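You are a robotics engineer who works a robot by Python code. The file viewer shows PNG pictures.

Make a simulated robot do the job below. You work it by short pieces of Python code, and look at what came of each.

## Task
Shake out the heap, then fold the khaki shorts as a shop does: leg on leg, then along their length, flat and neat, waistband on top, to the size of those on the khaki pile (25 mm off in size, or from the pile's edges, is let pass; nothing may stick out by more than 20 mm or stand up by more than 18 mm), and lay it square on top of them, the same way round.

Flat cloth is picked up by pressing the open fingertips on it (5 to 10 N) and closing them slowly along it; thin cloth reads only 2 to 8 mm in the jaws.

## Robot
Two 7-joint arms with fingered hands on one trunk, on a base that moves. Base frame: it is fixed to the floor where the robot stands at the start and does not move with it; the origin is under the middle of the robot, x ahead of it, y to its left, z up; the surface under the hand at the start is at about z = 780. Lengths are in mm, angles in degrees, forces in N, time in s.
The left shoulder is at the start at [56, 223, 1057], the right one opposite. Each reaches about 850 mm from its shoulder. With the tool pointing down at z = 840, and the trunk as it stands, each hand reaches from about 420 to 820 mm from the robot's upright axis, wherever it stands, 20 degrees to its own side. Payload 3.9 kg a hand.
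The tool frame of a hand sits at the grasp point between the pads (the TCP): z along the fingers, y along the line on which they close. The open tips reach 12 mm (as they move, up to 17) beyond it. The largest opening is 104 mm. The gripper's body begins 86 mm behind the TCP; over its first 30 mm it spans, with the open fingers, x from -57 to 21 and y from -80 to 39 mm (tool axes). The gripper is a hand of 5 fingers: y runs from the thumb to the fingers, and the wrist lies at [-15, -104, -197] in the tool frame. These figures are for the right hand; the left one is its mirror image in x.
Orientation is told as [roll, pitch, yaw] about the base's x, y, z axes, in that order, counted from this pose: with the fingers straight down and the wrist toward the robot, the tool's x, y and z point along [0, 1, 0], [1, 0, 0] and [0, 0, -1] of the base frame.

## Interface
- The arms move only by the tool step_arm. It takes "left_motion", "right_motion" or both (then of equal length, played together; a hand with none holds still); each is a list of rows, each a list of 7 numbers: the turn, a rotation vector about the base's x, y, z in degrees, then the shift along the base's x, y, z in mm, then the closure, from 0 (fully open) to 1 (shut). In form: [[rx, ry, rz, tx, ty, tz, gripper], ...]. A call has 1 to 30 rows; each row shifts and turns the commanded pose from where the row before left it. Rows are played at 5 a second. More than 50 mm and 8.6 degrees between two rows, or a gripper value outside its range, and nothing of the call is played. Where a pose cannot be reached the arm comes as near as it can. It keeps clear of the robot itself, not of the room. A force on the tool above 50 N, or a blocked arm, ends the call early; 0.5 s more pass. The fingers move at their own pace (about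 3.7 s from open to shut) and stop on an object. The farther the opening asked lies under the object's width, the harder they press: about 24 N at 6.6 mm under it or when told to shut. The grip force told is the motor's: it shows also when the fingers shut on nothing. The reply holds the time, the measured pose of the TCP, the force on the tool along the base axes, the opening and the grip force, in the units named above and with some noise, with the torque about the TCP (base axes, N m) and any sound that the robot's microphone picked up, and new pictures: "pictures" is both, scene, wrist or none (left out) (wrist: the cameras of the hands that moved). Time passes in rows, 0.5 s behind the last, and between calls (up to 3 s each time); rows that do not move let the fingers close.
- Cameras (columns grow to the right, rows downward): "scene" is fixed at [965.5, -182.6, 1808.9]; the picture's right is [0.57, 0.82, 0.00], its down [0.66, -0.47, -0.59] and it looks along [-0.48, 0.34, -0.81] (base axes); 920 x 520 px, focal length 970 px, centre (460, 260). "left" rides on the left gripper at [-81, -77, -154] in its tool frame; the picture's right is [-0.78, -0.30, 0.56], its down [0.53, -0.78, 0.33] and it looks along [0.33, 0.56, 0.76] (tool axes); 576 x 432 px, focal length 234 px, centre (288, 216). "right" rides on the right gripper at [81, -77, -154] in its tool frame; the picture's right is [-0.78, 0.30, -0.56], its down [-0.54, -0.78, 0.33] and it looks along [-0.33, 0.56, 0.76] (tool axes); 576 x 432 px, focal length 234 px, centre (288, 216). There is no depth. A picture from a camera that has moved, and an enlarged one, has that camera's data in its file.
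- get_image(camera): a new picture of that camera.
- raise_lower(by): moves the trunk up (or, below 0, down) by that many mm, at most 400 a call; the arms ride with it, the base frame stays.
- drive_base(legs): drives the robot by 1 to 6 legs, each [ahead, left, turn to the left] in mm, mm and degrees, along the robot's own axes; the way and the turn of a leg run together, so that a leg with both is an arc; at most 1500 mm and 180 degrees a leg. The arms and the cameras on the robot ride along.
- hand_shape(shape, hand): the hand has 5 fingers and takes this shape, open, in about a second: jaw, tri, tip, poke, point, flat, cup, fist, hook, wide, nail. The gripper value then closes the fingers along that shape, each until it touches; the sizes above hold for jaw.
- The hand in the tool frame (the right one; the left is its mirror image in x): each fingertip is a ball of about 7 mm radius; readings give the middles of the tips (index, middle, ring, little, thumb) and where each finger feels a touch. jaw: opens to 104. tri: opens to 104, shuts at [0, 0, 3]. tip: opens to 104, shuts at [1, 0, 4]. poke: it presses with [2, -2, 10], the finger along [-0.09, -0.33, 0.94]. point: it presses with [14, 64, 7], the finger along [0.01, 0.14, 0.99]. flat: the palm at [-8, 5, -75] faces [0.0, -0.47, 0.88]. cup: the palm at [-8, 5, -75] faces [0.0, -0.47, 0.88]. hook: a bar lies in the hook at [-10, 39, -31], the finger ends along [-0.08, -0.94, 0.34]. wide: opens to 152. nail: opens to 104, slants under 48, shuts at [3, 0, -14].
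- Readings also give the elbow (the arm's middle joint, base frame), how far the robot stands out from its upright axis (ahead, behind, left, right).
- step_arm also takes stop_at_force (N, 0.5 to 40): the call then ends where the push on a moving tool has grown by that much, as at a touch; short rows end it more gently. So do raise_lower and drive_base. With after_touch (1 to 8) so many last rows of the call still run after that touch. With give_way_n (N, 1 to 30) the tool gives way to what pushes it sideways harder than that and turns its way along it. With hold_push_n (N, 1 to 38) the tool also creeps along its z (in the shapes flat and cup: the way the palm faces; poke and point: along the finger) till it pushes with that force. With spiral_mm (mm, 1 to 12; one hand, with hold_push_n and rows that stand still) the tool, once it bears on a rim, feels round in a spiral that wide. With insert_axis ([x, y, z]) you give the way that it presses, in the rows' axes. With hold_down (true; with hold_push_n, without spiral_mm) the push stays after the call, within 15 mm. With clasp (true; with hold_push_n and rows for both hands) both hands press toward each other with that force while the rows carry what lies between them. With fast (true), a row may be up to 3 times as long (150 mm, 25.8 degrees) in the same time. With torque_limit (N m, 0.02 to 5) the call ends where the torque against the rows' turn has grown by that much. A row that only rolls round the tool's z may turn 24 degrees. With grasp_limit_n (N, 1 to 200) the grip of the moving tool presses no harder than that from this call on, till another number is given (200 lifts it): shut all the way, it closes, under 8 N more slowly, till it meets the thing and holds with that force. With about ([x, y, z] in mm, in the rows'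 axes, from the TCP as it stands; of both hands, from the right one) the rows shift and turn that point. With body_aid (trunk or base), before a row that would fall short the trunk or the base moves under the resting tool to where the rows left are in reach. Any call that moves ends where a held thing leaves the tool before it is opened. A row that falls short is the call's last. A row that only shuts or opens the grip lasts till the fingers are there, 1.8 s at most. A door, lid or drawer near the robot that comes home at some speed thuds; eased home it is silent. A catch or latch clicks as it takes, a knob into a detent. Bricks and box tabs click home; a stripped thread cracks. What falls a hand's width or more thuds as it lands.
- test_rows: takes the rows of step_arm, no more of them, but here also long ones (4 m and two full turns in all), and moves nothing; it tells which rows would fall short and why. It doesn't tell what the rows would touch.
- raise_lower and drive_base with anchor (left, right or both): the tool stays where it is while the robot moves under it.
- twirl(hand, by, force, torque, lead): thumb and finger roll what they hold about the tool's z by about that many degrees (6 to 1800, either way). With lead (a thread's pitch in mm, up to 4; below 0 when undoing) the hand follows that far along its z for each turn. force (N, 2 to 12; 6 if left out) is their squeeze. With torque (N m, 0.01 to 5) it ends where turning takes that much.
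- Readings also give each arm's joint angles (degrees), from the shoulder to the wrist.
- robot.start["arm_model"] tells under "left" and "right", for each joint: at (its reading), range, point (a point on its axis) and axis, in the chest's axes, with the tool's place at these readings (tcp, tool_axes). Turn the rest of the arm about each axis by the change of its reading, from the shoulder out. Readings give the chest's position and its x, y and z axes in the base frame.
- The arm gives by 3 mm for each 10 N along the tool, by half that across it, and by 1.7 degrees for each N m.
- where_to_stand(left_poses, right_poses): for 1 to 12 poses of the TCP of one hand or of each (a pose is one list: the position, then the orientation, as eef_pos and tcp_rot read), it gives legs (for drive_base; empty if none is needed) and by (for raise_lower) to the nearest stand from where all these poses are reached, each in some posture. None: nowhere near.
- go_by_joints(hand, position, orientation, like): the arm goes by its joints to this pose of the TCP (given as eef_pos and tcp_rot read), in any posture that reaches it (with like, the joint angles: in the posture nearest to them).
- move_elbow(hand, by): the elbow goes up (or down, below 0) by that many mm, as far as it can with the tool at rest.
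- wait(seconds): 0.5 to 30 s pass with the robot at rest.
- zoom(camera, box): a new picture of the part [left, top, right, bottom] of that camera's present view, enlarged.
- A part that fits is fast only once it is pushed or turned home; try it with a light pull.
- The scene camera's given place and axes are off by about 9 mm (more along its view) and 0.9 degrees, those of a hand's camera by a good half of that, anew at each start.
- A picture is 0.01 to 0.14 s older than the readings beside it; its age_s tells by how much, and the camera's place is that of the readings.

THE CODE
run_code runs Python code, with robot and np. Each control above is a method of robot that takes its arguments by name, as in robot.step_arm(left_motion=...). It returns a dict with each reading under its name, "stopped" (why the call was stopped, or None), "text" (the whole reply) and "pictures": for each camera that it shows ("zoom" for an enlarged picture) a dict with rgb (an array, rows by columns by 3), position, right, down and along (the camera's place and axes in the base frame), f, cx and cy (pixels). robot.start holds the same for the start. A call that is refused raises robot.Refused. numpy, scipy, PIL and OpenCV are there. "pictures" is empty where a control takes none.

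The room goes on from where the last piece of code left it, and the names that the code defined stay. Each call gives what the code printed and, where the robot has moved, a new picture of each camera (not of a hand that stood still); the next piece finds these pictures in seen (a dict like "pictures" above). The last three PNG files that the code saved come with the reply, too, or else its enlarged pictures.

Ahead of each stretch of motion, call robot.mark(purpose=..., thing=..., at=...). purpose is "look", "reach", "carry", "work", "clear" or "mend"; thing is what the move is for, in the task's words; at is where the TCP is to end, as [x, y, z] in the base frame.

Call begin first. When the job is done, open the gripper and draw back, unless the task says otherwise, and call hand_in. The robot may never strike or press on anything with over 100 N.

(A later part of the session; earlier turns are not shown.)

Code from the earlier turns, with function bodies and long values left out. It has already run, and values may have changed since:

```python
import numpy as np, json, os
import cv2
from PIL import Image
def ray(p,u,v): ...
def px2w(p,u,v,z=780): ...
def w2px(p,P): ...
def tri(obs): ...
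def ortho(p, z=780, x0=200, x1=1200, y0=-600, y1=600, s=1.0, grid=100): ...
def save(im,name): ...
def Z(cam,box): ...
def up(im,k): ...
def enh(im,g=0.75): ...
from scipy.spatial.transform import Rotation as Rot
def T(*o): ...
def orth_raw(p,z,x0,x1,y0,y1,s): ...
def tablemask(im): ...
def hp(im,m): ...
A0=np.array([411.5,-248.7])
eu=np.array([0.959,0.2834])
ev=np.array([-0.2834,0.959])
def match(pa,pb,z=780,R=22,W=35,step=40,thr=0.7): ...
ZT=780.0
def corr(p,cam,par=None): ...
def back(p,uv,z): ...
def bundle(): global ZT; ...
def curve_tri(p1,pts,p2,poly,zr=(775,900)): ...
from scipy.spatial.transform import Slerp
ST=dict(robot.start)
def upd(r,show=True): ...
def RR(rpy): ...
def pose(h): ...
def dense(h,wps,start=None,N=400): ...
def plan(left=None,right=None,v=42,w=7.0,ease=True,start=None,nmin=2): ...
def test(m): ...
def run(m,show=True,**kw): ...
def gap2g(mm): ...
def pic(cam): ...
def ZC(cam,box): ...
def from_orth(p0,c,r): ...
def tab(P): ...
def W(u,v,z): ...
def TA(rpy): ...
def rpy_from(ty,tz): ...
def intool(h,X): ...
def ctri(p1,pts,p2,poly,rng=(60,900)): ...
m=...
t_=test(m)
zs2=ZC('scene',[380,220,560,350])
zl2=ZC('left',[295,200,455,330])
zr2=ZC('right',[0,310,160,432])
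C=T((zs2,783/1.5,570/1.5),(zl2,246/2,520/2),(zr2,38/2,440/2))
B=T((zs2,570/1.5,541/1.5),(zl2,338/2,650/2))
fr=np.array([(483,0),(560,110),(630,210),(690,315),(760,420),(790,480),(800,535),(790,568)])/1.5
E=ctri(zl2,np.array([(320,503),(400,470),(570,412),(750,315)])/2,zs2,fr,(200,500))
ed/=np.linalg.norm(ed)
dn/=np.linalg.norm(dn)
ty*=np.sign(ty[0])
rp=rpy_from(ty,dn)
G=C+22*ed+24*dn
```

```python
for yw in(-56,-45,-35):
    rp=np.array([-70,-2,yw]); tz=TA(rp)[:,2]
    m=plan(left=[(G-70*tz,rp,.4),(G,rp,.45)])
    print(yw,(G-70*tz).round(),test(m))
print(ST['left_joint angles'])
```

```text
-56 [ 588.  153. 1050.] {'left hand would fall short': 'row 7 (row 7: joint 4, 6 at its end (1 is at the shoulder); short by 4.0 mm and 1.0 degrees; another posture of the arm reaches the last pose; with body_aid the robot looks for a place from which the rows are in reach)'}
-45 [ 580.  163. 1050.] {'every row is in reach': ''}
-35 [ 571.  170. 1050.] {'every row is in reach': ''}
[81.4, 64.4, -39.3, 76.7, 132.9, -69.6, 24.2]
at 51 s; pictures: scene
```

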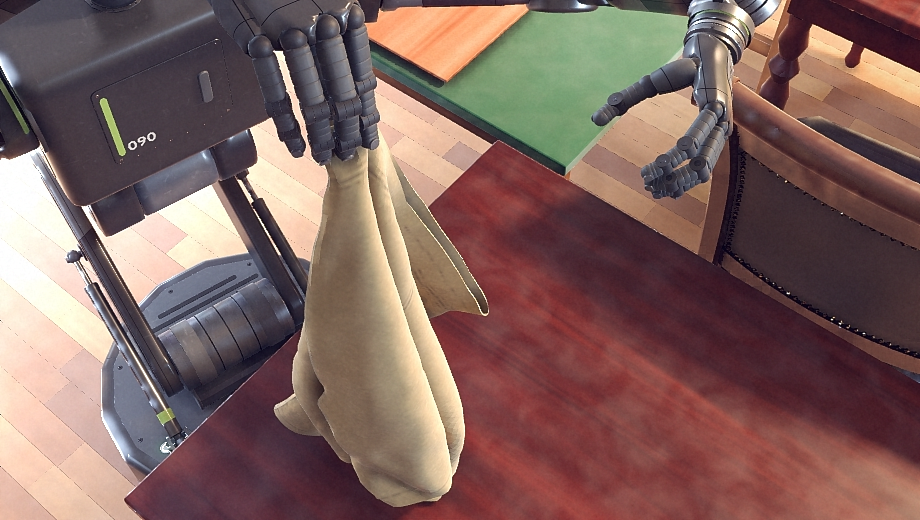

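```python
rp=np.array([-70,-2,-40]); tz=TA(rp)[:,2]; G0=G+np.array([-10,2,0])
m=plan(left=[(G0-72*tz,rp,.4)],v=36,w=6)
t_=test(m); print(t_)
robot.mark(purpose='reach',thing='left end of the waistband of the khaki shorts',at=G0.round().tolist())
if 'every row is in reach' in t_: r=run(m)
```

```text
{'every row is in reach': ''}
t 52.7 stopped: None
  left [567.2, 169.9, 1050.5] [-69.8, -2.3, -39.8] F [0.1, -1.6, -1.4] gap 63.6 grip 0.1
  right [559.4, 15.6, 1339.4] [-5.0, -32.0, 4.9] F [0.1, -0.2, -1.4] gap 0.0 grip 24.5
   left joints allow a turn about the tool's z of : [50.0, -90.0]
at 53 s; pictures: scene, left
```

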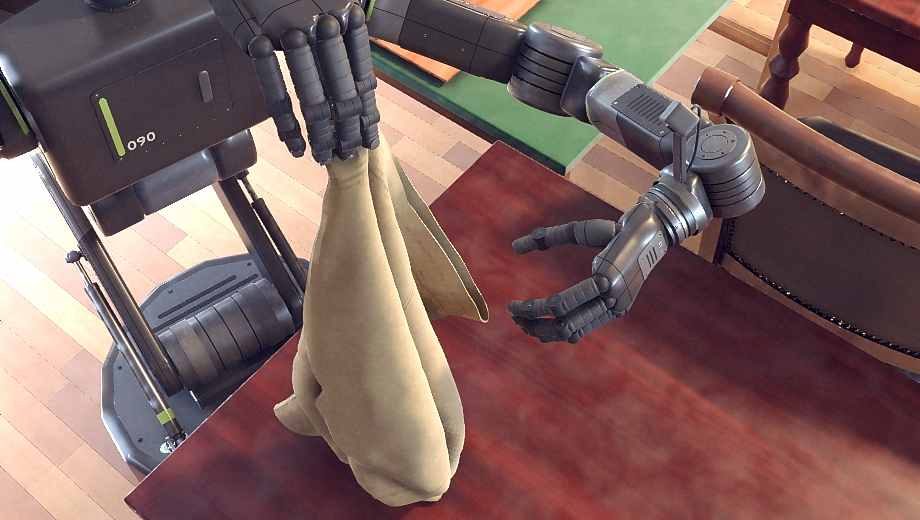

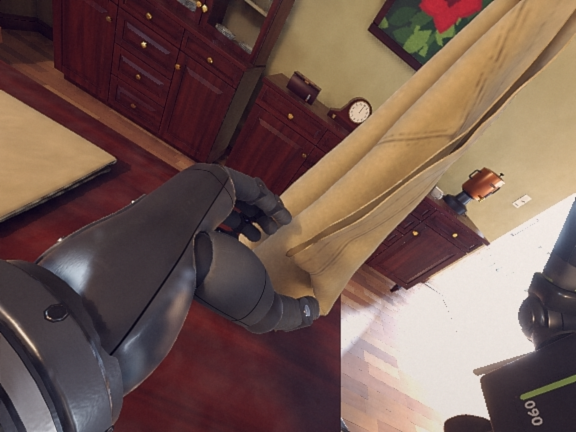

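```python
zs2=ZC('scene',[380,220,560,350]); zl2=ZC('left',[250,170,410,340])
save(up(zs2['rgb'],1.5),'a.png'); save(up(enh(zl2['rgb']),2),'b.png')
```

```text
at 53 s; pictures: a.png, b.png
```

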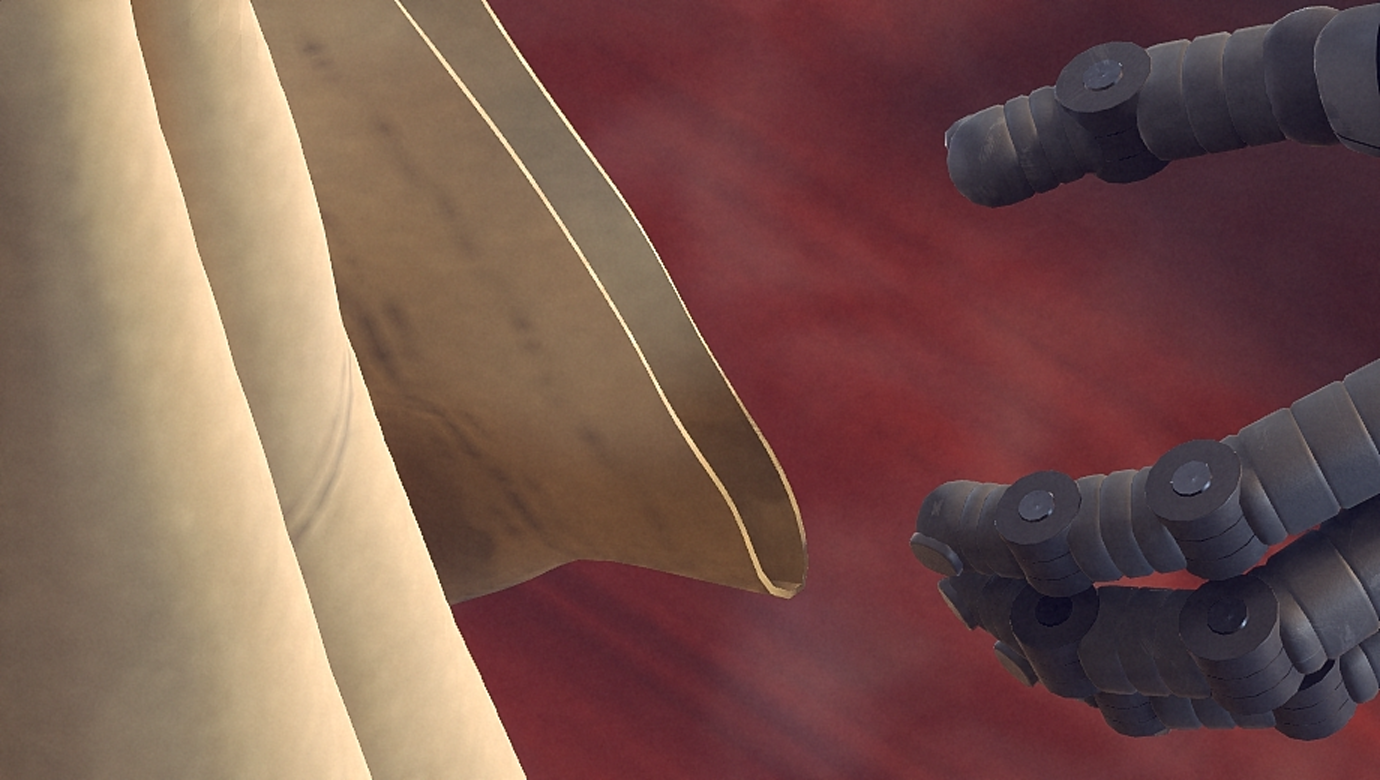

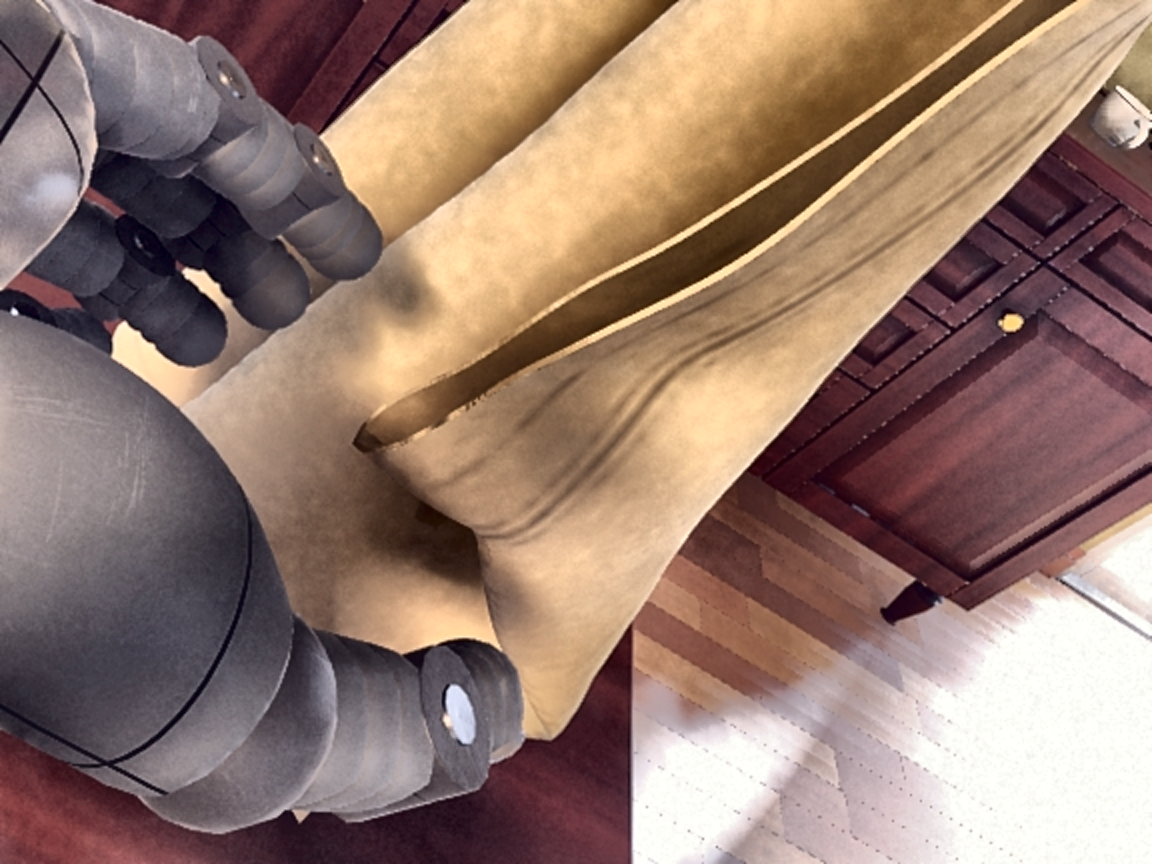

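```python
C=T((zs2,790/1.5,597/1.5),(zl2,357/2,447/2)); B=T((zs2,578/1.5,560/1.5),(zl2,477/2,535/2))
print(intool('left',C).round(),intool('left',B).round())
p,rp=pose('left'); tips=np.array(ST['left_fingertips']); print((w2px(zs2,p+tips@TA(rp).T)*1.5).round(),(w2px(zl2,p+tips@TA(rp).T)*2).round())
c_=intool('left',C); b_=intool('left',B); d_=(b_-c_)/np.linalg.norm(b_-c_)
Gt=c_+24*d_+np.array([-21,-3,0]); G=p+TA(rp)@Gt; print(Gt.round(),G.round())
assert 50<Gt[2]<90 and abs(Gt[0])<20 and abs(Gt[1])<20
m=plan(left=[(G,rp,.5)],v=25); t_=test(m); print(t_)
assert 'every row is in reach' in t_
robot.mark(purpose='reach',thing='left end of the waistband of the khaki shorts',at=G.round().tolist())
m['left_motion'].append([0,0,0,0,0,0,1.0])
r=run(m)
save(up(Z('scene',[380,220,560,350])['rgb'],1.3),'a.png'); save(up(enh(Z('left',[220,190,360,320])['rgb']),1.6),'b.png')
```

```text
[ 563.  129. 1011.] [array([-4. , -3.8]), array([-3.2, -0.9])]
[530. 109. 998.] [array([-4.7, -5.5]), array([-4. , -1.2])]
[26. 22. 46.] [25.  8. 84.]
[[ 964.  539.]
 [1000.  597.]
 [1053.  648.]
 [1156.  707.]
 [1002.  163.]] [[325. 225.]
 [253. 275.]
 [174. 317.]
 [ 60. 331.]
 [445. 677.]]
[ 4. 11. 69.] [ 536.  114. 1023.]
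{'every row is in reach': ''}
t 56.9 stopped: None
  left [535.5, 114.1, 1023.2] [-69.8, -2.3, -39.7] F [0.3, -1.8, -1.1] gap 0.0 grip 24.0
  right [559.4, 15.5, 1339.3] [-5.0, -32.0, 5.0] F [0.2, -0.3, -1.8] gap 0.0 grip 24.0
   left joints allow a turn about the tool's z of : [70.0, -100.0]
at 57 s; pictures: scene, left, a.png, b.png
```

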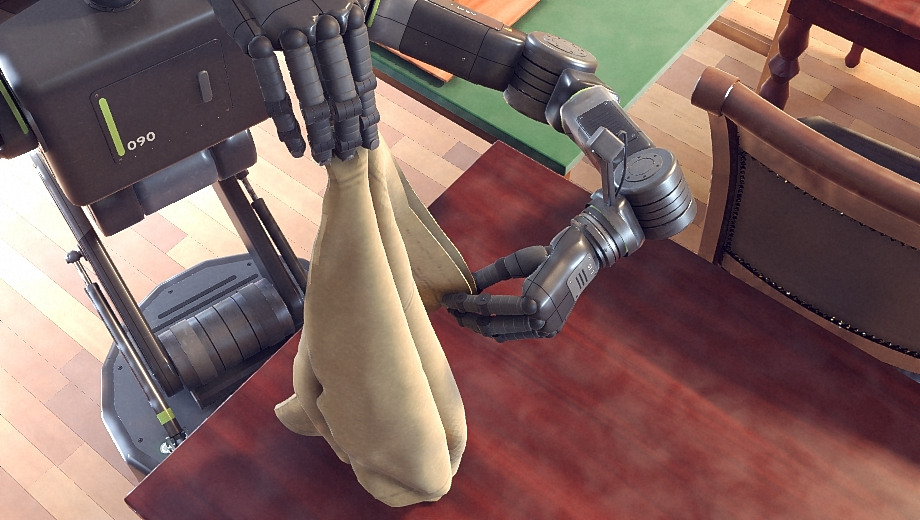

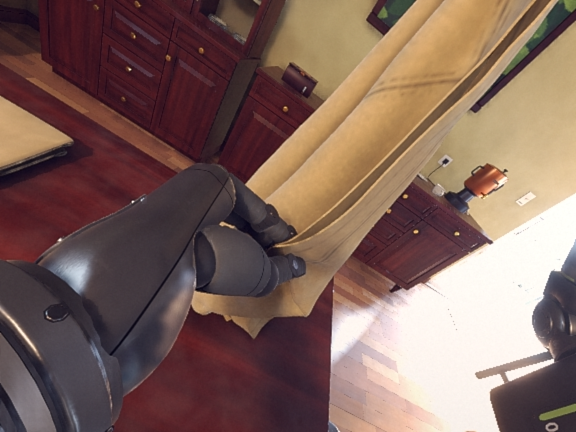

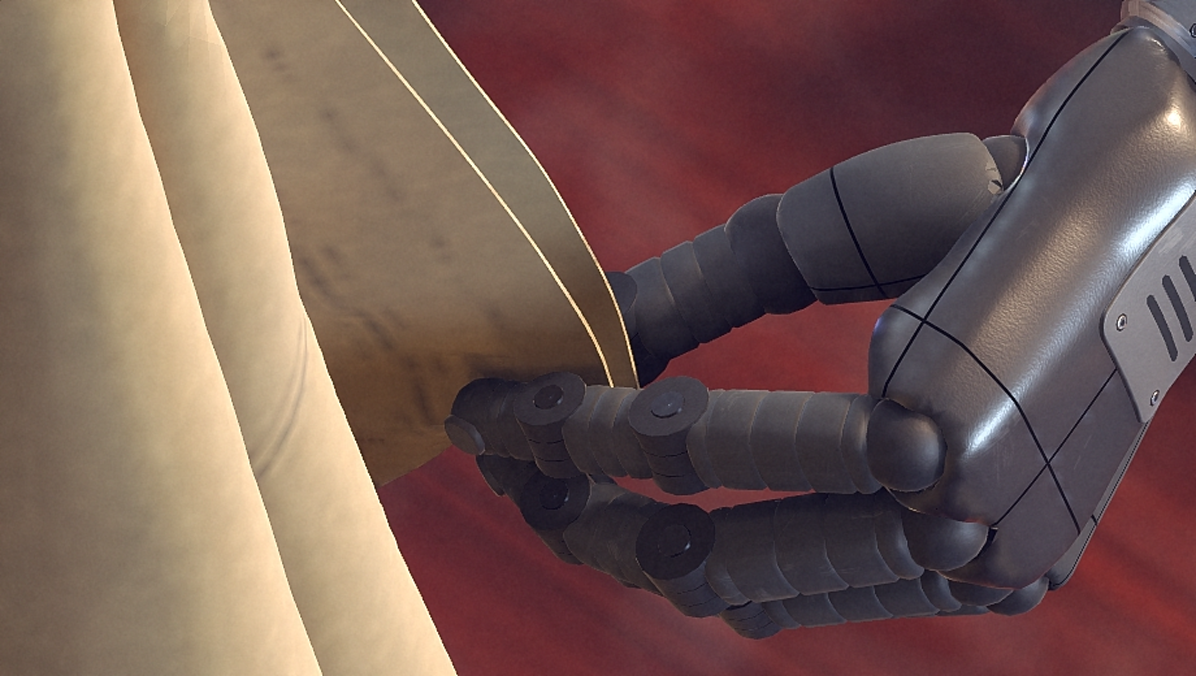

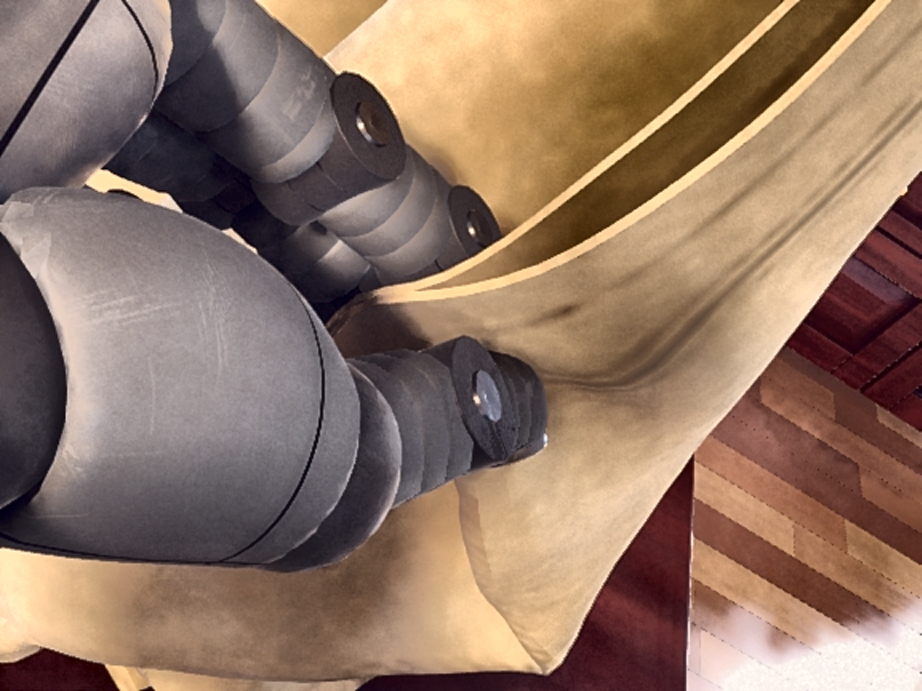

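```python
pl,rl=pose('left'); pr,rr=pose('right')
m0=(pl+pr)/2; d0=pl-pr; m1=np.array([570,0,1340.]); d1=np.array([0,328,0.])
ax=np.cross(d0,d1); ang=np.arccos(d0@d1/np.linalg.norm(d0)/328); ax/=np.linalg.norm(ax)
sl=Slerp([0,1],Rot.concatenate([RR(rl),RR([0,-30,0])])); sr=Slerp([0,1],Rot.concatenate([RR(rr),RR([0,-30,0])]))
Lw=[];Rw=[]
for s in(.2,.4,.6,.8,1):
    d=Rot.from_rotvec(ax*ang*s).apply(d0/np.linalg.norm(d0))*(328-10*np.sin(np.pi*s)); mm=m0+(m1-m0)*s
    Lw.append((mm+d/2,sl(s).as_euler('xyz',degrees=True),1)); Rw.append((mm-d/2,sr(s).as_euler('xyz',degrees=True),1))
m=plan(left=Lw,right=Rw,v=34,w=6); t_=test(m); print(len(m['left_motion']),t_)
robot.mark(purpose='work',thing='spread the khaki shorts by the waistband',at=[570,164,1340])
if 'every row is in reach' in t_: r=run(m)
```

```text
17 {'every row is in reach': ''}
t 61.3 stopped: None
  left [570.7, 163.2, 1339.5] [0.0, -29.8, 0.1] F [0.0, 0.8, -0.6] gap 0.0 grip 24.1
  right [570.2, -165.9, 1340.3] [0.2, -29.9, -0.4] F [0.2, 0.3, 0.0] gap 0.0 grip 24.2
   left joints allow a turn about the tool's z of : [80.0, -90.0]
   right joints allow a turn about the tool's z of : [90.0, -30.0]
at 61 s; pictures: scene, right, left
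```

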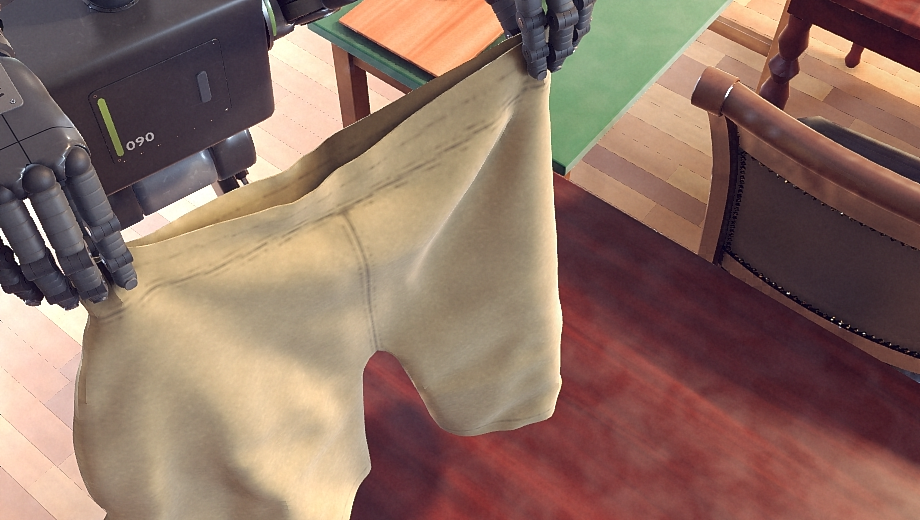

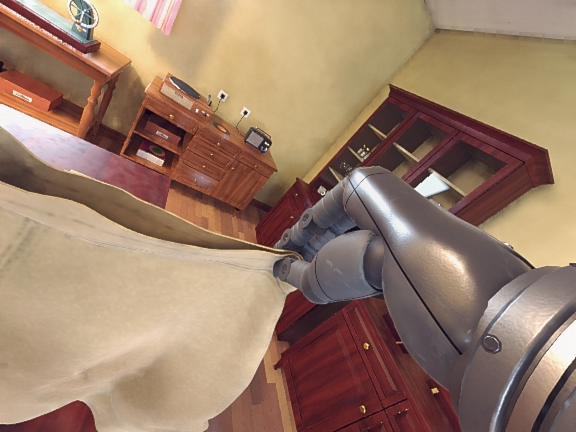

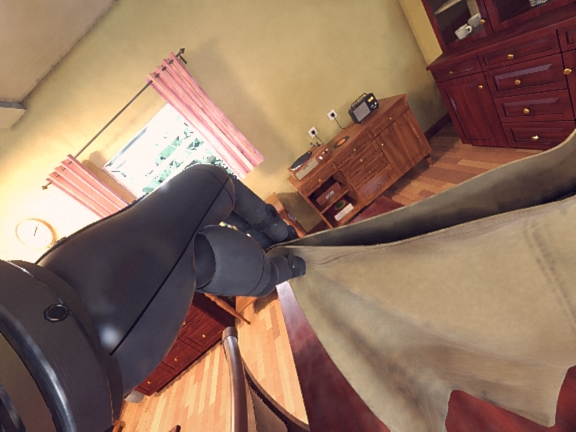

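```python
sh=[(20,60,3),(0,0,0),(-30,-110,0),(0,0,0),(30,110,0),(0,0,0),(-30,-110,0),(0,0,0),(10,50,0)]
m={'left_motion':[[0,0,0,dx,dy,dz,1] for dx,dz,dy in sh],'right_motion':[[0,0,0,dx,-dy,dz,1] for dx,dz,dy in sh]}
t_=test(m); print(t_)
robot.mark(purpose='work',thing='shake out the khaki shorts',at=[570,167,1340])
if 'every row is in reach' in t_: r=run(m,fast=True)
```

```text
{'every row is in reach': ''}
t 68.2 stopped: None
  left [570.5, 167.4, 1339.9] [-0.1, -29.8, 0.1] F [0.1, 0.6, -0.6] gap 0.0 grip 24.6
  right [569.5, -169.1, 1340.1] [-0.1, -29.9, -0.1] F [0.0, 0.5, -0.4] gap 0.0 grip 24.0
   left joints allow a turn about the tool's z of : [80.0, -90.0]
   right joints allow a turn about the tool's z of : [90.0, -30.0]
at 68 s; pictures: scene, right, left
```

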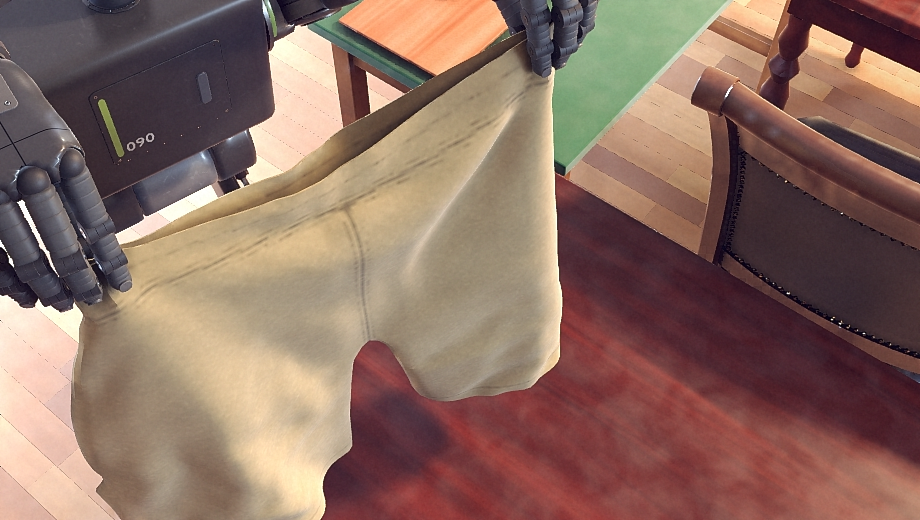

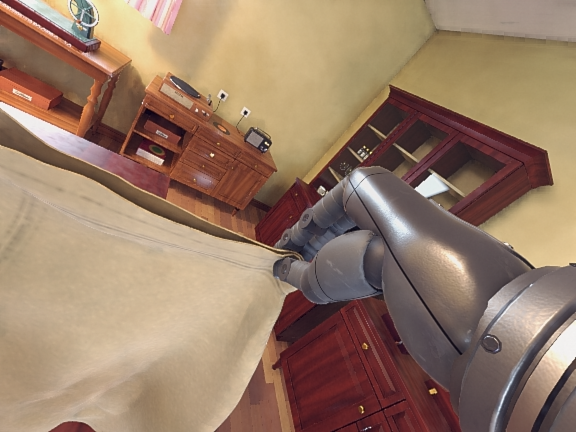

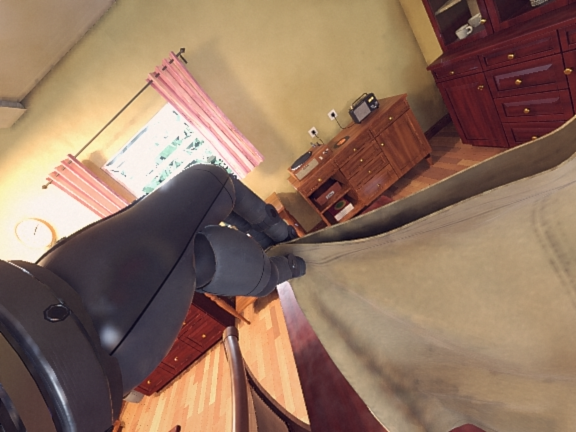

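```python
fs=sorted(os.listdir('pics')); print(fs)
im=Image.open('pics/'+[f for f in fs if 'left' in f][-1]); print(im.info)
```

```text
['000_left.json', '000_left.png', '000_right.json', '000_right.png', '000_scene.json', '000_scene.png', '001_left.json', '001_left.png', '001_right.json', '001_right.png', '001_scene.json', '001_scene.png', '002_zoom.json', '002_zoom.png', '003_zoom.json', '003_zoom.png', '004_zoom.json', '004_zoom.png', '005_zoom.json', '005_zoom.png', '006_zoom.json', '006_zoom.png', '007_zoom.json', '007_zoom.png', '008_zoom.json', '008_zoom.png', '009_zoom.json', '009_zoom.png', '010_zoom.json', '010_zoom.png', '011_zoom.json', '011_zoom.png', '012_zoom.json', '012_zoom.png', '013_zoom.json', '013_zoom.png', '014_zoom.json', '014_zoom.png', '017_left.json', '017_left.png', '017_right.json', '017_right.png', '017_scene.json', '017_scene.png', '020_left.json', '020_left.png', '020_right.json', '020_right.png', '020_scene.json', '020_scene.png', '021_left.json', '021_left.png', '022_zoom.json', '022_zoom.png', '023_zoom.json', '023_zoom.png', '026_zoom.json', '026_zoom.png', '027_left.json', '027_left.png', '027_right.json', '027_right.png', '027_scene.json', '027_scene.png', '033_left.json', '033_left.png', '033_right.json', '033_right.png', '033_scene.json', '033_scene.png', '035_right.json', '035_right.png', '036_left.json', '036_left.png', '036_right.json', '036_right.png', '036_scene.json', '036_scene.png', '037_zoom.json', '037_zoom.png', '038_zoom.json', '038_zoom.png', '039_zoom.json', '039_zoom.png', '040_zoom.json', '040_zoom.png', '041_zoom.json', '041_zoom.png', '042_zoom.json', '042_zoom.png', '046_left.json', '046_left.png', '046_right.json', '046_right.png', '046_scene.json', '046_scene.png', '049_left.json', '049_left.png', '049_right.json',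 '049_right.png', '049_scene.json', '049_scene.png', '050_zoom.json', '050_zoom.png', '051_zoom.json', '051_zoom.png', '052_zoom.json', '052_zoom.png', '053_right.json', '053_right.png', '054_zoom.json', '054_zoom.png', '056_zoom.json', '056_zoom.png', '057_left.json', '057_left.png', '057_right.json', '057_right.png', '057_scene.json', '057_scene.png', '059_zoom.json', '059_zoom.png', '060_zoom.json', '060_zoom.png', '061_left.json', '061_left.png', '061_right.json', '061_right.png', '061_scene.json', '061_scene.png', '064_left.json', '064_left.png', '064_right.json', '064_right.png', '064_scene.json', '064_scene.png', '065_zoom.json', '065_zoom.png', '066_zoom.json', '066_zoom.png', '067_zoom.json', '067_zoom.png', '070_left.json', '070_left.png', '070_right.json', '070_right.png', '070_scene.json', '070_scene.png', '071_zoom.json', '071_zoom.png', '072_zoom.json', '072_zoom.png', '073_zoom.json', '073_zoom.png', '077_left.json', '077_left.png', '077_right.json', '077_right.png', '077_scene.json', '077_scene.png', '080_left.json', '080_left.png', '080_right.json', '080_right.png', '080_scene.json', '080_scene.png', '081_zoom.json', '081_zoom.png', '082_zoom.json', '082_zoom.png', '085_zoom.json', '085_zoom.png', '086_zoom.json', '086_zoom.png', '087_left.json', '087_left.png', '087_right.json', '087_right.png', '087_scene.json', '087_scene.png', '090_left.json', '090_left.png', '090_right.json', '090_right.png', '090_scene.json', '090_scene.png', '093_left.json', '093_left.png', '093_right.json', '093_right.png', '093_scene.json', '093_scene.png']
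{}
at 68 s; pictures: none, as the robot has not moved
```

```python
print(open('pics/087_left.json').read())
def load(n):
    d=json.load(open(f'pics/{n}.json')); p={k:(np.array(v,float) if isinstance(v,list) else v) for k,v in d.items()}; p['rgb']=np.array(Image.open(f'pics/{n}.png').convert('RGB')); return p
def tortho(p,z=None,u0=-100,u1=950,v0=-150,v1=750,s=1.0,grid=100,lab=True):
    # table frame: right = +u, up = +v (as seen from the long side)
    z=ZT if z is None else z
    U,V=np.meshgrid(np.arange(u0,u1,1/s),np.arange(v1,v0,-1/s))
    P=np.concatenate([A0+U[...,None]*eu+V[...,None]*ev,np.full(U.shape+(1,),z)],-1)
    uv=w2px(p,P).astype(np.float32); uv[(P-p['position'])@p['along']<=1]=-10
    im=cv2.remap(np.ascontiguousarray(p['rgb']),uv[...,0],uv[...,1],cv2.INTER_CUBIC)
    if grid:
        ov=im.copy(); us=range(int(np.ceil(u0/grid))*grid,int(u1),grid); vs=range(int(np.ceil(v0/grid))*grid,int(v1),grid)
        for u in us: cv2.line(ov,(int((u-u0)*s),0),(int((u-u0)*s),im.shape[0]),(0,255,255),1)
        for v in vs: cv2.line(ov,(0,int((v1-v)*s)),(im.shape[1],int((v1-v)*s)),(0,255,255),1)
        im=cv2.addWeighted(ov,0.35,im,0.65,0)
        for u in us: cv2.putText(im,str(u),(int((u-u0)*s)+2,12),0,0.42,(255,255,255),1)
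        for v in vs: cv2.putText(im,str(v),(2,int((v1-v)*s)-2),0,0.42,(255,255,255),1)
    return im
try:
    ims=[tortho(load(n),0,-1600,1600,-1700,1100,0.2,400) for n in('087_left','080_left','000_scene','000_right','049_right','093_right')]
    for im in ims: cv2.rectangle(im,(320,int((1100-690)*.2)),(int((1600+1100)*.2),220),(255,255,0),1); cv2.circle(im,(int((1600-323)*.2),int((1100-357)*.2)),60,(0,255,0),1)
    save(np.vstack([np.hstack(ims[:3]),np.hstack(ims[3:])]),'a.png')
except Exception as e: print('err',e)
```

```text
{"position": [546.0, 257.5, 1149.2], "right": [-0.7494, -0.4057, 0.5233], "down": [-0.6594, 0.3842, -0.6462], "along": [0.0611, -0.8293, -0.5554], "f": 233.9, "cx": 288.0, "cy": 216.0, "age_s": 0.045}
at 68 s; pictures: a.png
```

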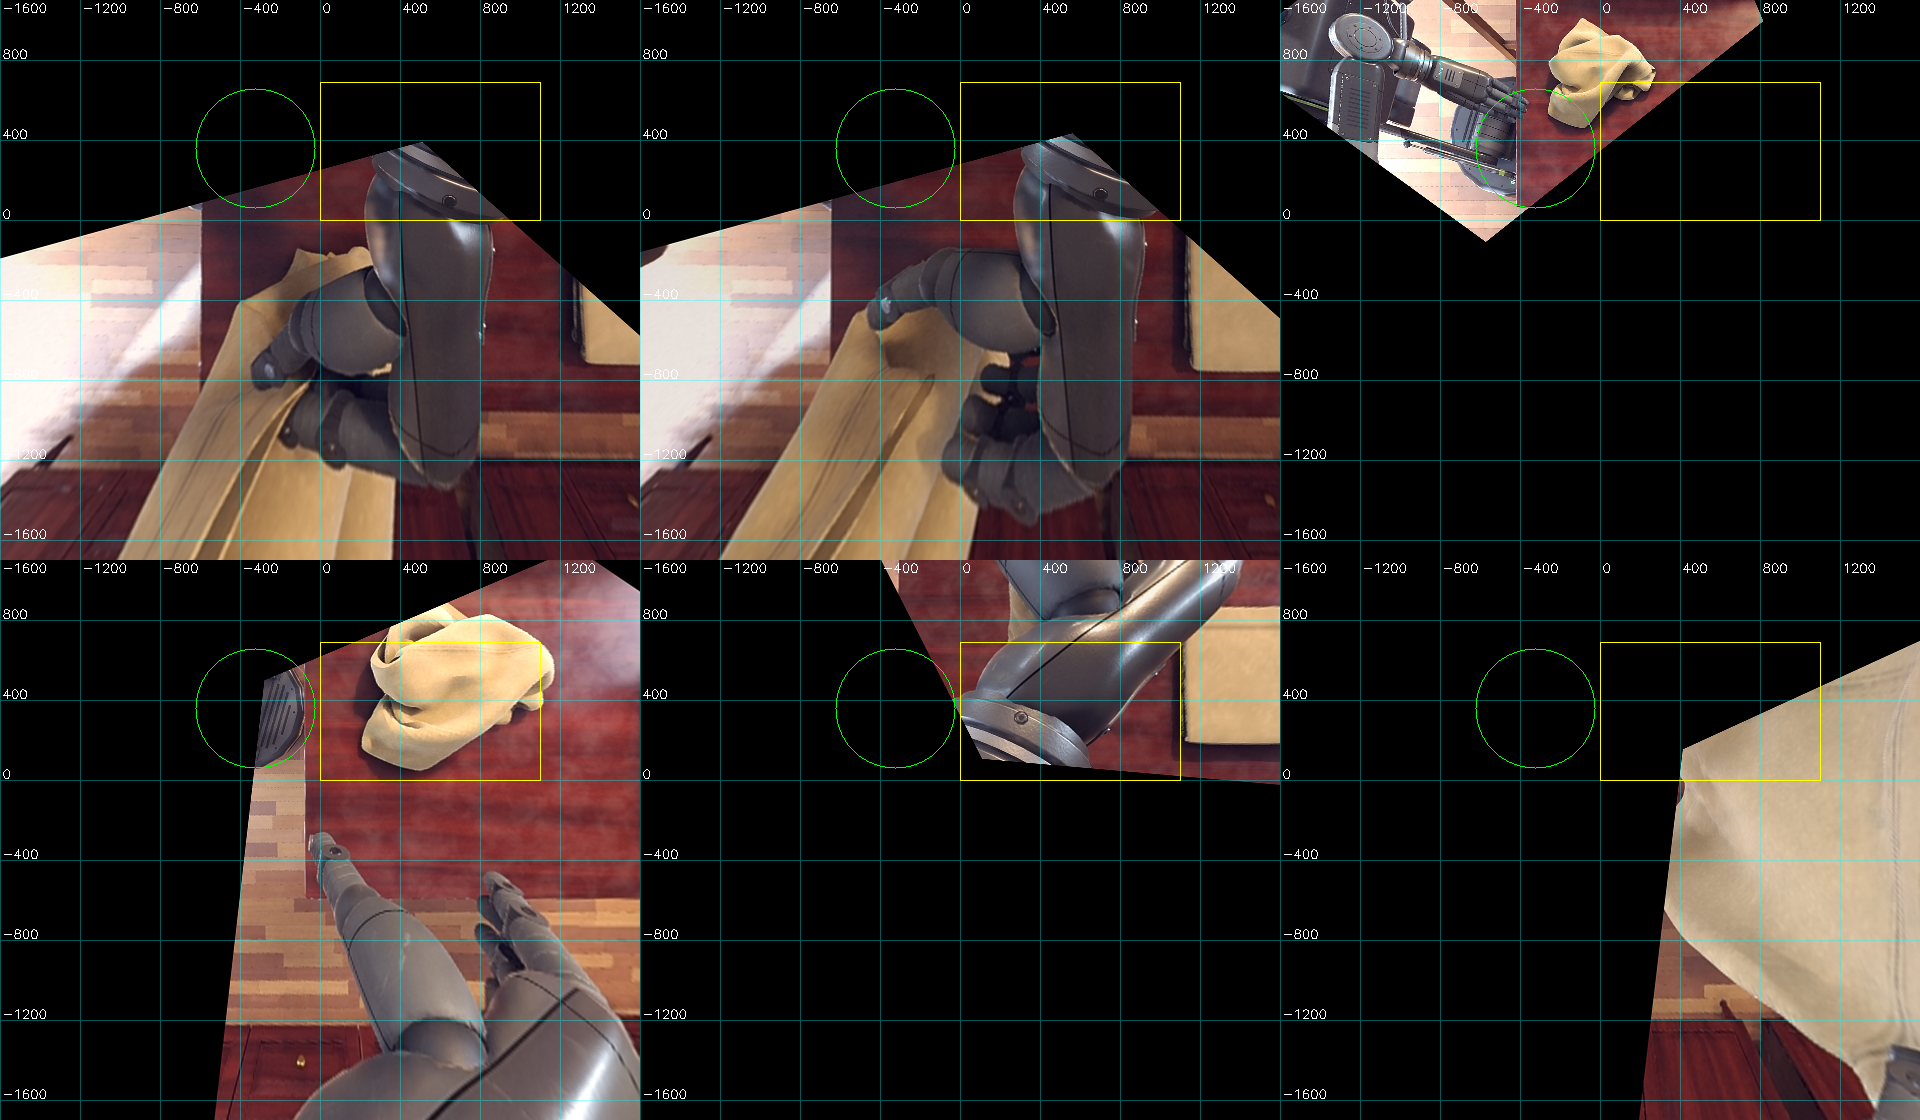

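```python
TH=np.degrees(np.arctan2(eu[1],eu[0]))
def rob(): x,y,h=ST['robot x, y, heading']; t=tab([x,y,0]); return np.array([t[0],t[1],h-TH])
def leg(a,b):
    # constant-twist leg from pose a to pose b, both (u,v,heading) in the table frame
    th=np.radians(b[2]-a[2]); h=np.radians(a[2]); d=np.array(b[:2],float)-np.array(a[:2],float)
    d=np.array([[np.cos(h),np.sin(h)],[-np.sin(h),np.cos(h)]])@d
    if abs(th)>1e-4:
        V=np.array([[np.sin(th),-(1-np.cos(th))],[1-np.cos(th),np.sin(th)]])/th; d=np.linalg.solve(V,d)
    return [float(d[0]),float(d[1]),float(np.degrees(th))]
def drive(*poses,**kw):
    P=[rob()]+[np.array(p,float) for p in poses]; legs=[leg(P[i],P[i+1]) for i in range(len(poses))]
    print('legs',np.round(legs,1).tolist()); r=upd(robot.drive_base(legs=legs,**kw)); print('robot (table frame)',rob().round(1)); return r
def TR(rpy): return (RR([0,0,TH])*RR(rpy)).as_euler('xyz',degrees=True)   # table-frame orientation -> base frame
def tpose(h): p,r=pose(h); return tab(p).round(1),(RR([0,0,-TH])*RR(r)).as_euler('xyz',degrees=True).round(1)
def wp(u,v,z,rpy,g): return (W(u,v,z),TR(rpy),g)
print(rob())
robot.mark(purpose='carry',thing='khaki shorts, to lay them out on the table',at=W(285,463,1340).round().tolist())
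r=drive((-285,297,0))
print(tpose('left'),tpose('right'))
```

```text
[-326.11274     357.99738     -16.66326173]
legs [[49.7, -54.6, 16.7]]
t 70.3 stopped: None
  left [557.1, 275.3, 1340.5] [0.0, -29.8, 16.4] F [0.0, 0.9, -0.4] gap 0.0 grip 24.4
  right [651.0, -47.2, 1340.2] [-0.1, -29.9, 16.3] F [0.0, 0.3, -0.3] gap 0.0 grip 24.0
robot (table frame) [-2.824e+02  2.960e+02 -1.000e-01]
(array([ 288.1,  461.3, 1340.5]), array([  0. , -29.8,  -0.1])) (array([ 286.8,  125.4, 1340.2]), array([ -0.1, -29.9,  -0.2]))
at 70 s; pictures: scene, right, left
```

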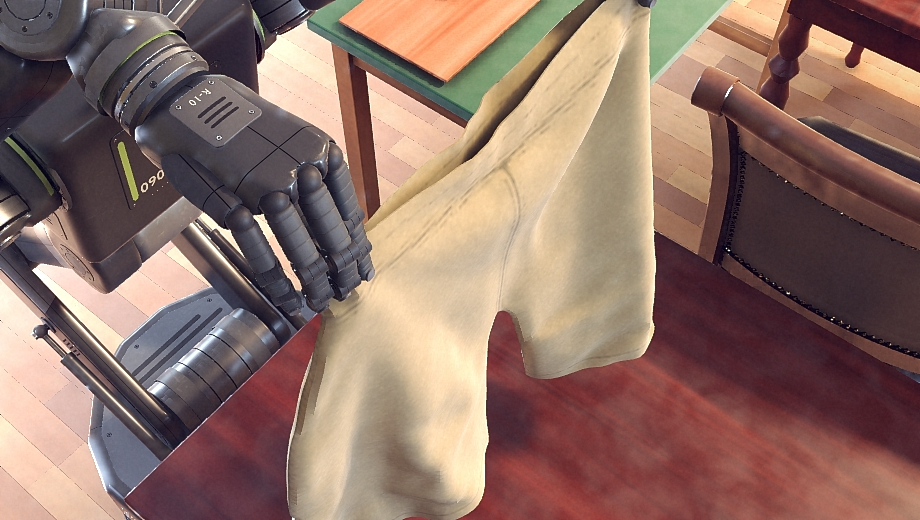

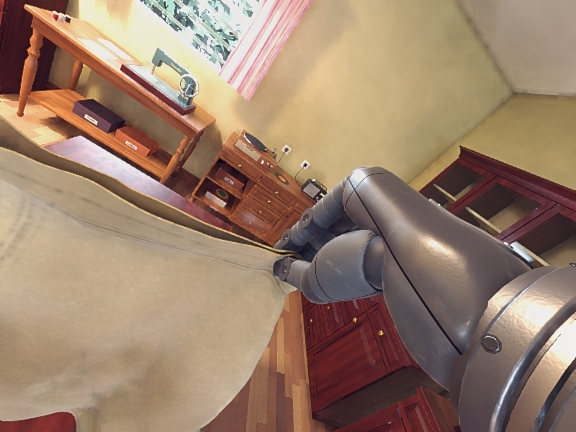

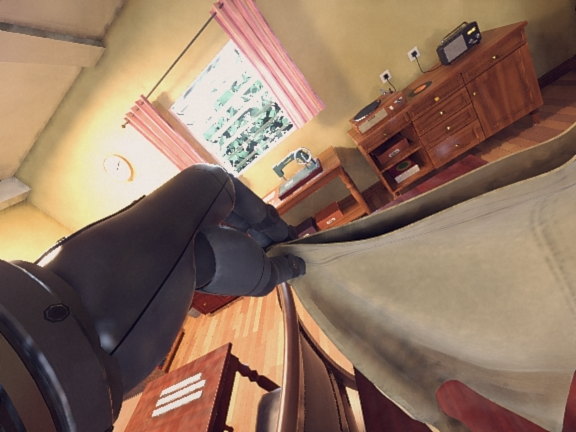

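```python
sc=pic('scene')
def onu(p,px,py,u):
    o,d=ray(p,px,py); t=(u-(o[:2]-A0)@eu)/(d[:2]@eu); return tab(o+t*d).round()
for n,q in(('crotch',(503,312)),('left hem outer',(645,355)),('left hem inner',(528,377)),('right hem inner',(480,505))): print(n,[onu(sc,*q,u) for u in(270,290,310)])
VC=295; HW=168.5
def both(path,g=1): return dict(left=[wp(u,VC+HW,z,[0,p,0],g) for u,z,p in path],right=[wp(u,VC-HW,z,[0,p,0],g) for u,z,p in path])
for far in(540,570,590):
    m=plan(**both([(far-100,1320,-48),(far,1285,-60),(far-45,1240,-58),(380,1120,-52),(220,975,-45)]),v=34); print(far,len(m['left_motion']),test(m))
save(up(sc['rgb'],1.6),'a.png')
```

```text
crotch [array([ 270.,  322., 1036.]), array([ 290.,  293., 1091.]), array([ 310.,  263., 1147.])]
left hem outer [array([270., 776., 343.]), array([290., 714., 448.]), array([310., 652., 553.])]
left hem inner [array([270., 383., 822.]), array([290., 349., 893.]), array([310., 315., 964.])]
right hem inner [array([270., 297., 602.]), array([290., 269., 689.]), array([310., 241., 775.])]
540 22 {'right hand would fall short': 'row 19, 21 (row 19: joint 5 at its end (1 is at the shoulder); short by 28.0 mm and 1.0 degrees; another posture of the arm reaches the last pose; with body_aid the robot looks for a place from which the rows are in reach)'}
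570 24 {'right hand would fall short': 'row 22, 24 (row 22: joint 3, 5 at its end (1 is at the shoulder); short by 34.0 mm and 1.0 degrees; another posture of the arm reaches the last pose; with body_aid the robot looks for a place from which the rows are in reach)'}
590 25 {'left hand would fall short': 'row 9, 25 (row 9: the arm is stretched; short by 10.0 mm and 1.0 degrees; another posture of the arm reaches the last pose; with body_aid the robot looks for a place from which the rows are in reach)', 'right hand would fall short': 'row 9, 24 (row 9: the arm is stretched; short by 12.0 mm and 1.0 degrees; another posture of the arm reaches the last pose; with body_aid the robot looks for a place from which the rows are in reach)'}
at 74 s; pictures: scene, a.png
```

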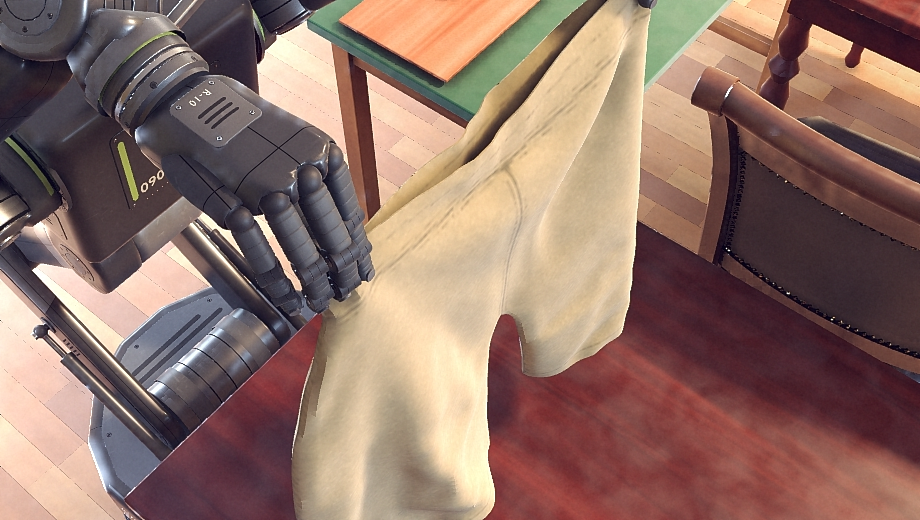

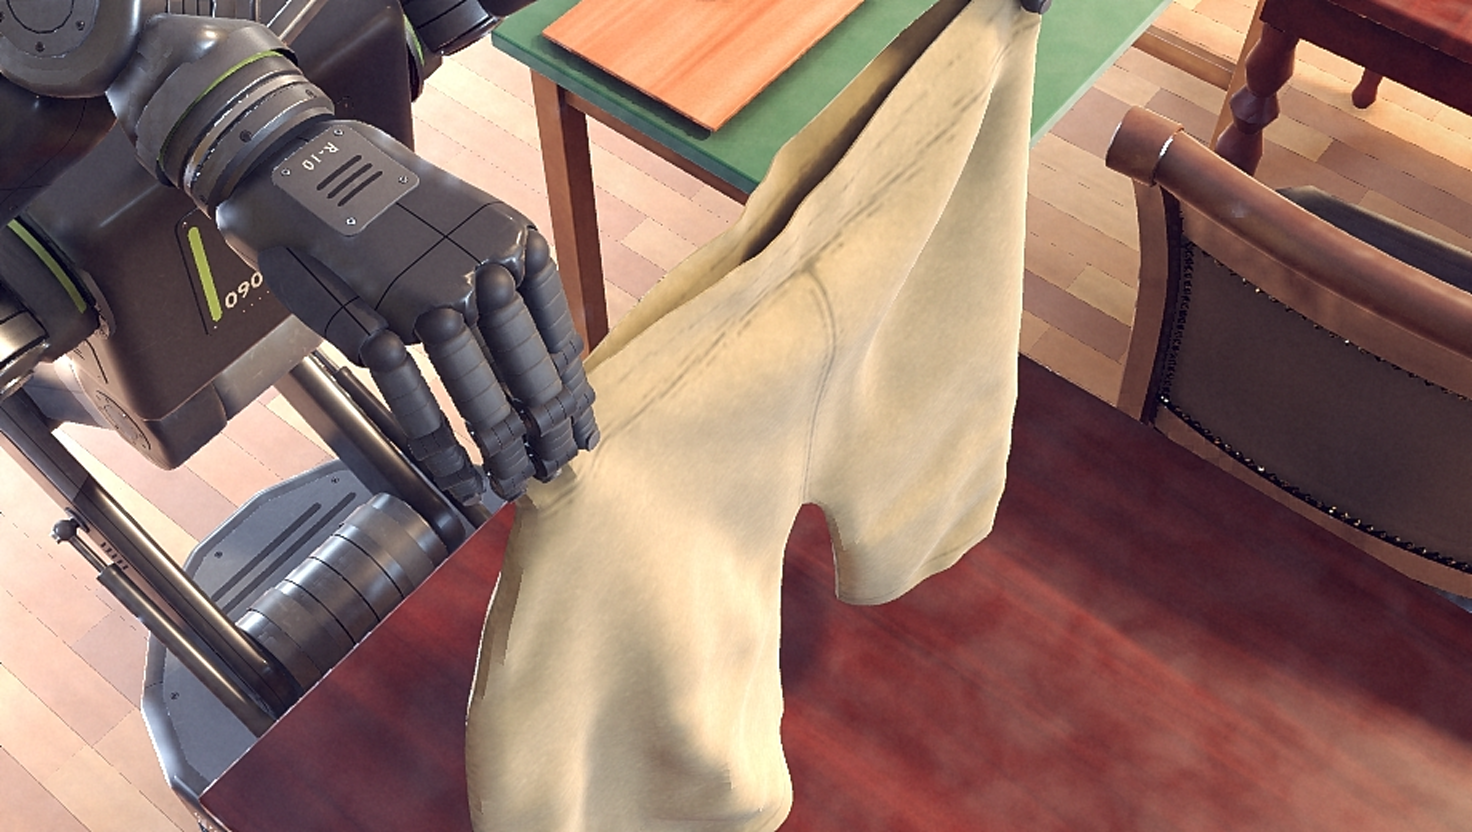

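```python
print(ST['right_joint angles'],ST['left_joint angles'],ST['chest position'],ST['trunk travel left (down, up)'])
for p_end in(-20,-30,-38):
  for far in(550,):
    m=plan(**both([(far-100,1320,-48),(far,1285,-58),(far-45,1240,-54),(380,1120,(p_end-50)/2),(220,975,p_end)]),v=34); print(p_end,far,len(m['left_motion']),test(m))
# the final low pose as it would be with the base 250 further back
for p_end in(-20,-30,-40,-50):
  for x in(520,600,680):
    m=plan(**both([(450,1000,-30),(x-282,792,p_end)]),v=48); t_=test(m); print(p_end,x,{k[:5]:v[:70] for k,v in t_.items()})
```

```text
[150.9, 32.2, -90.4, 76.8, -100.9, 78.9, -134.4] [137.8, 29.9, -68.2, 76.5, 64.8, -90.5, 41.8] [74.5, -40.6, 1061.8] [-180.0, 212.0]
-20 550 23 {'every row is in reach': ''}
-30 550 23 {'every row is in reach': ''}
-38 550 23 {'every row is in reach': ''}
-20 520 {'right': 'row 19 (row 19: joint 5 at its end (1 is at the shoulder); short by 3.'}
-20 600 {'every': ''}
-20 680 {'every': ''}
-30 520 {'right': 'row 16, 17, 18 (row 16: joint 3, 5 at its end (1 is at the shoulder); '}
-30 600 {'right': 'row 15, 16, 17 (row 15: joint 5 at its end (1 is at the shoulder); sho'}
-30 680 {'right': 'row 14, 15 (row 14: joint 5 at its end (1 is at the shoulder); short b'}
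-40 520 {'right': 'row 15, 16, 17, 18, 19 (row 15: joint 5 at its end (1 is at the should'}
-40 600 {'right': 'row 14, 15, 16, 17 (row 14: joint 5 at its end (1 is at the shoulder);'}
-40 680 {'right': 'row 12, 13, 14, 15 (row 12: joint 5 at its end (1 is at the shoulder);'}
-50 520 {'right': 'row 14, 15, 16, 17, 18, 19 (row 14: joint 5 at its end (1 is at the sh'}
-50 600 {'right': 'row 13, 14, 15, 16, 17 (row 13: joint 5 at its end (1 is at the should'}
-50 680 {'right': 'row 12, 13, 14, 15 (row 12: joint 5 at its end (1 is at the shoulder);'}
at 77 s; pictures: scene
```

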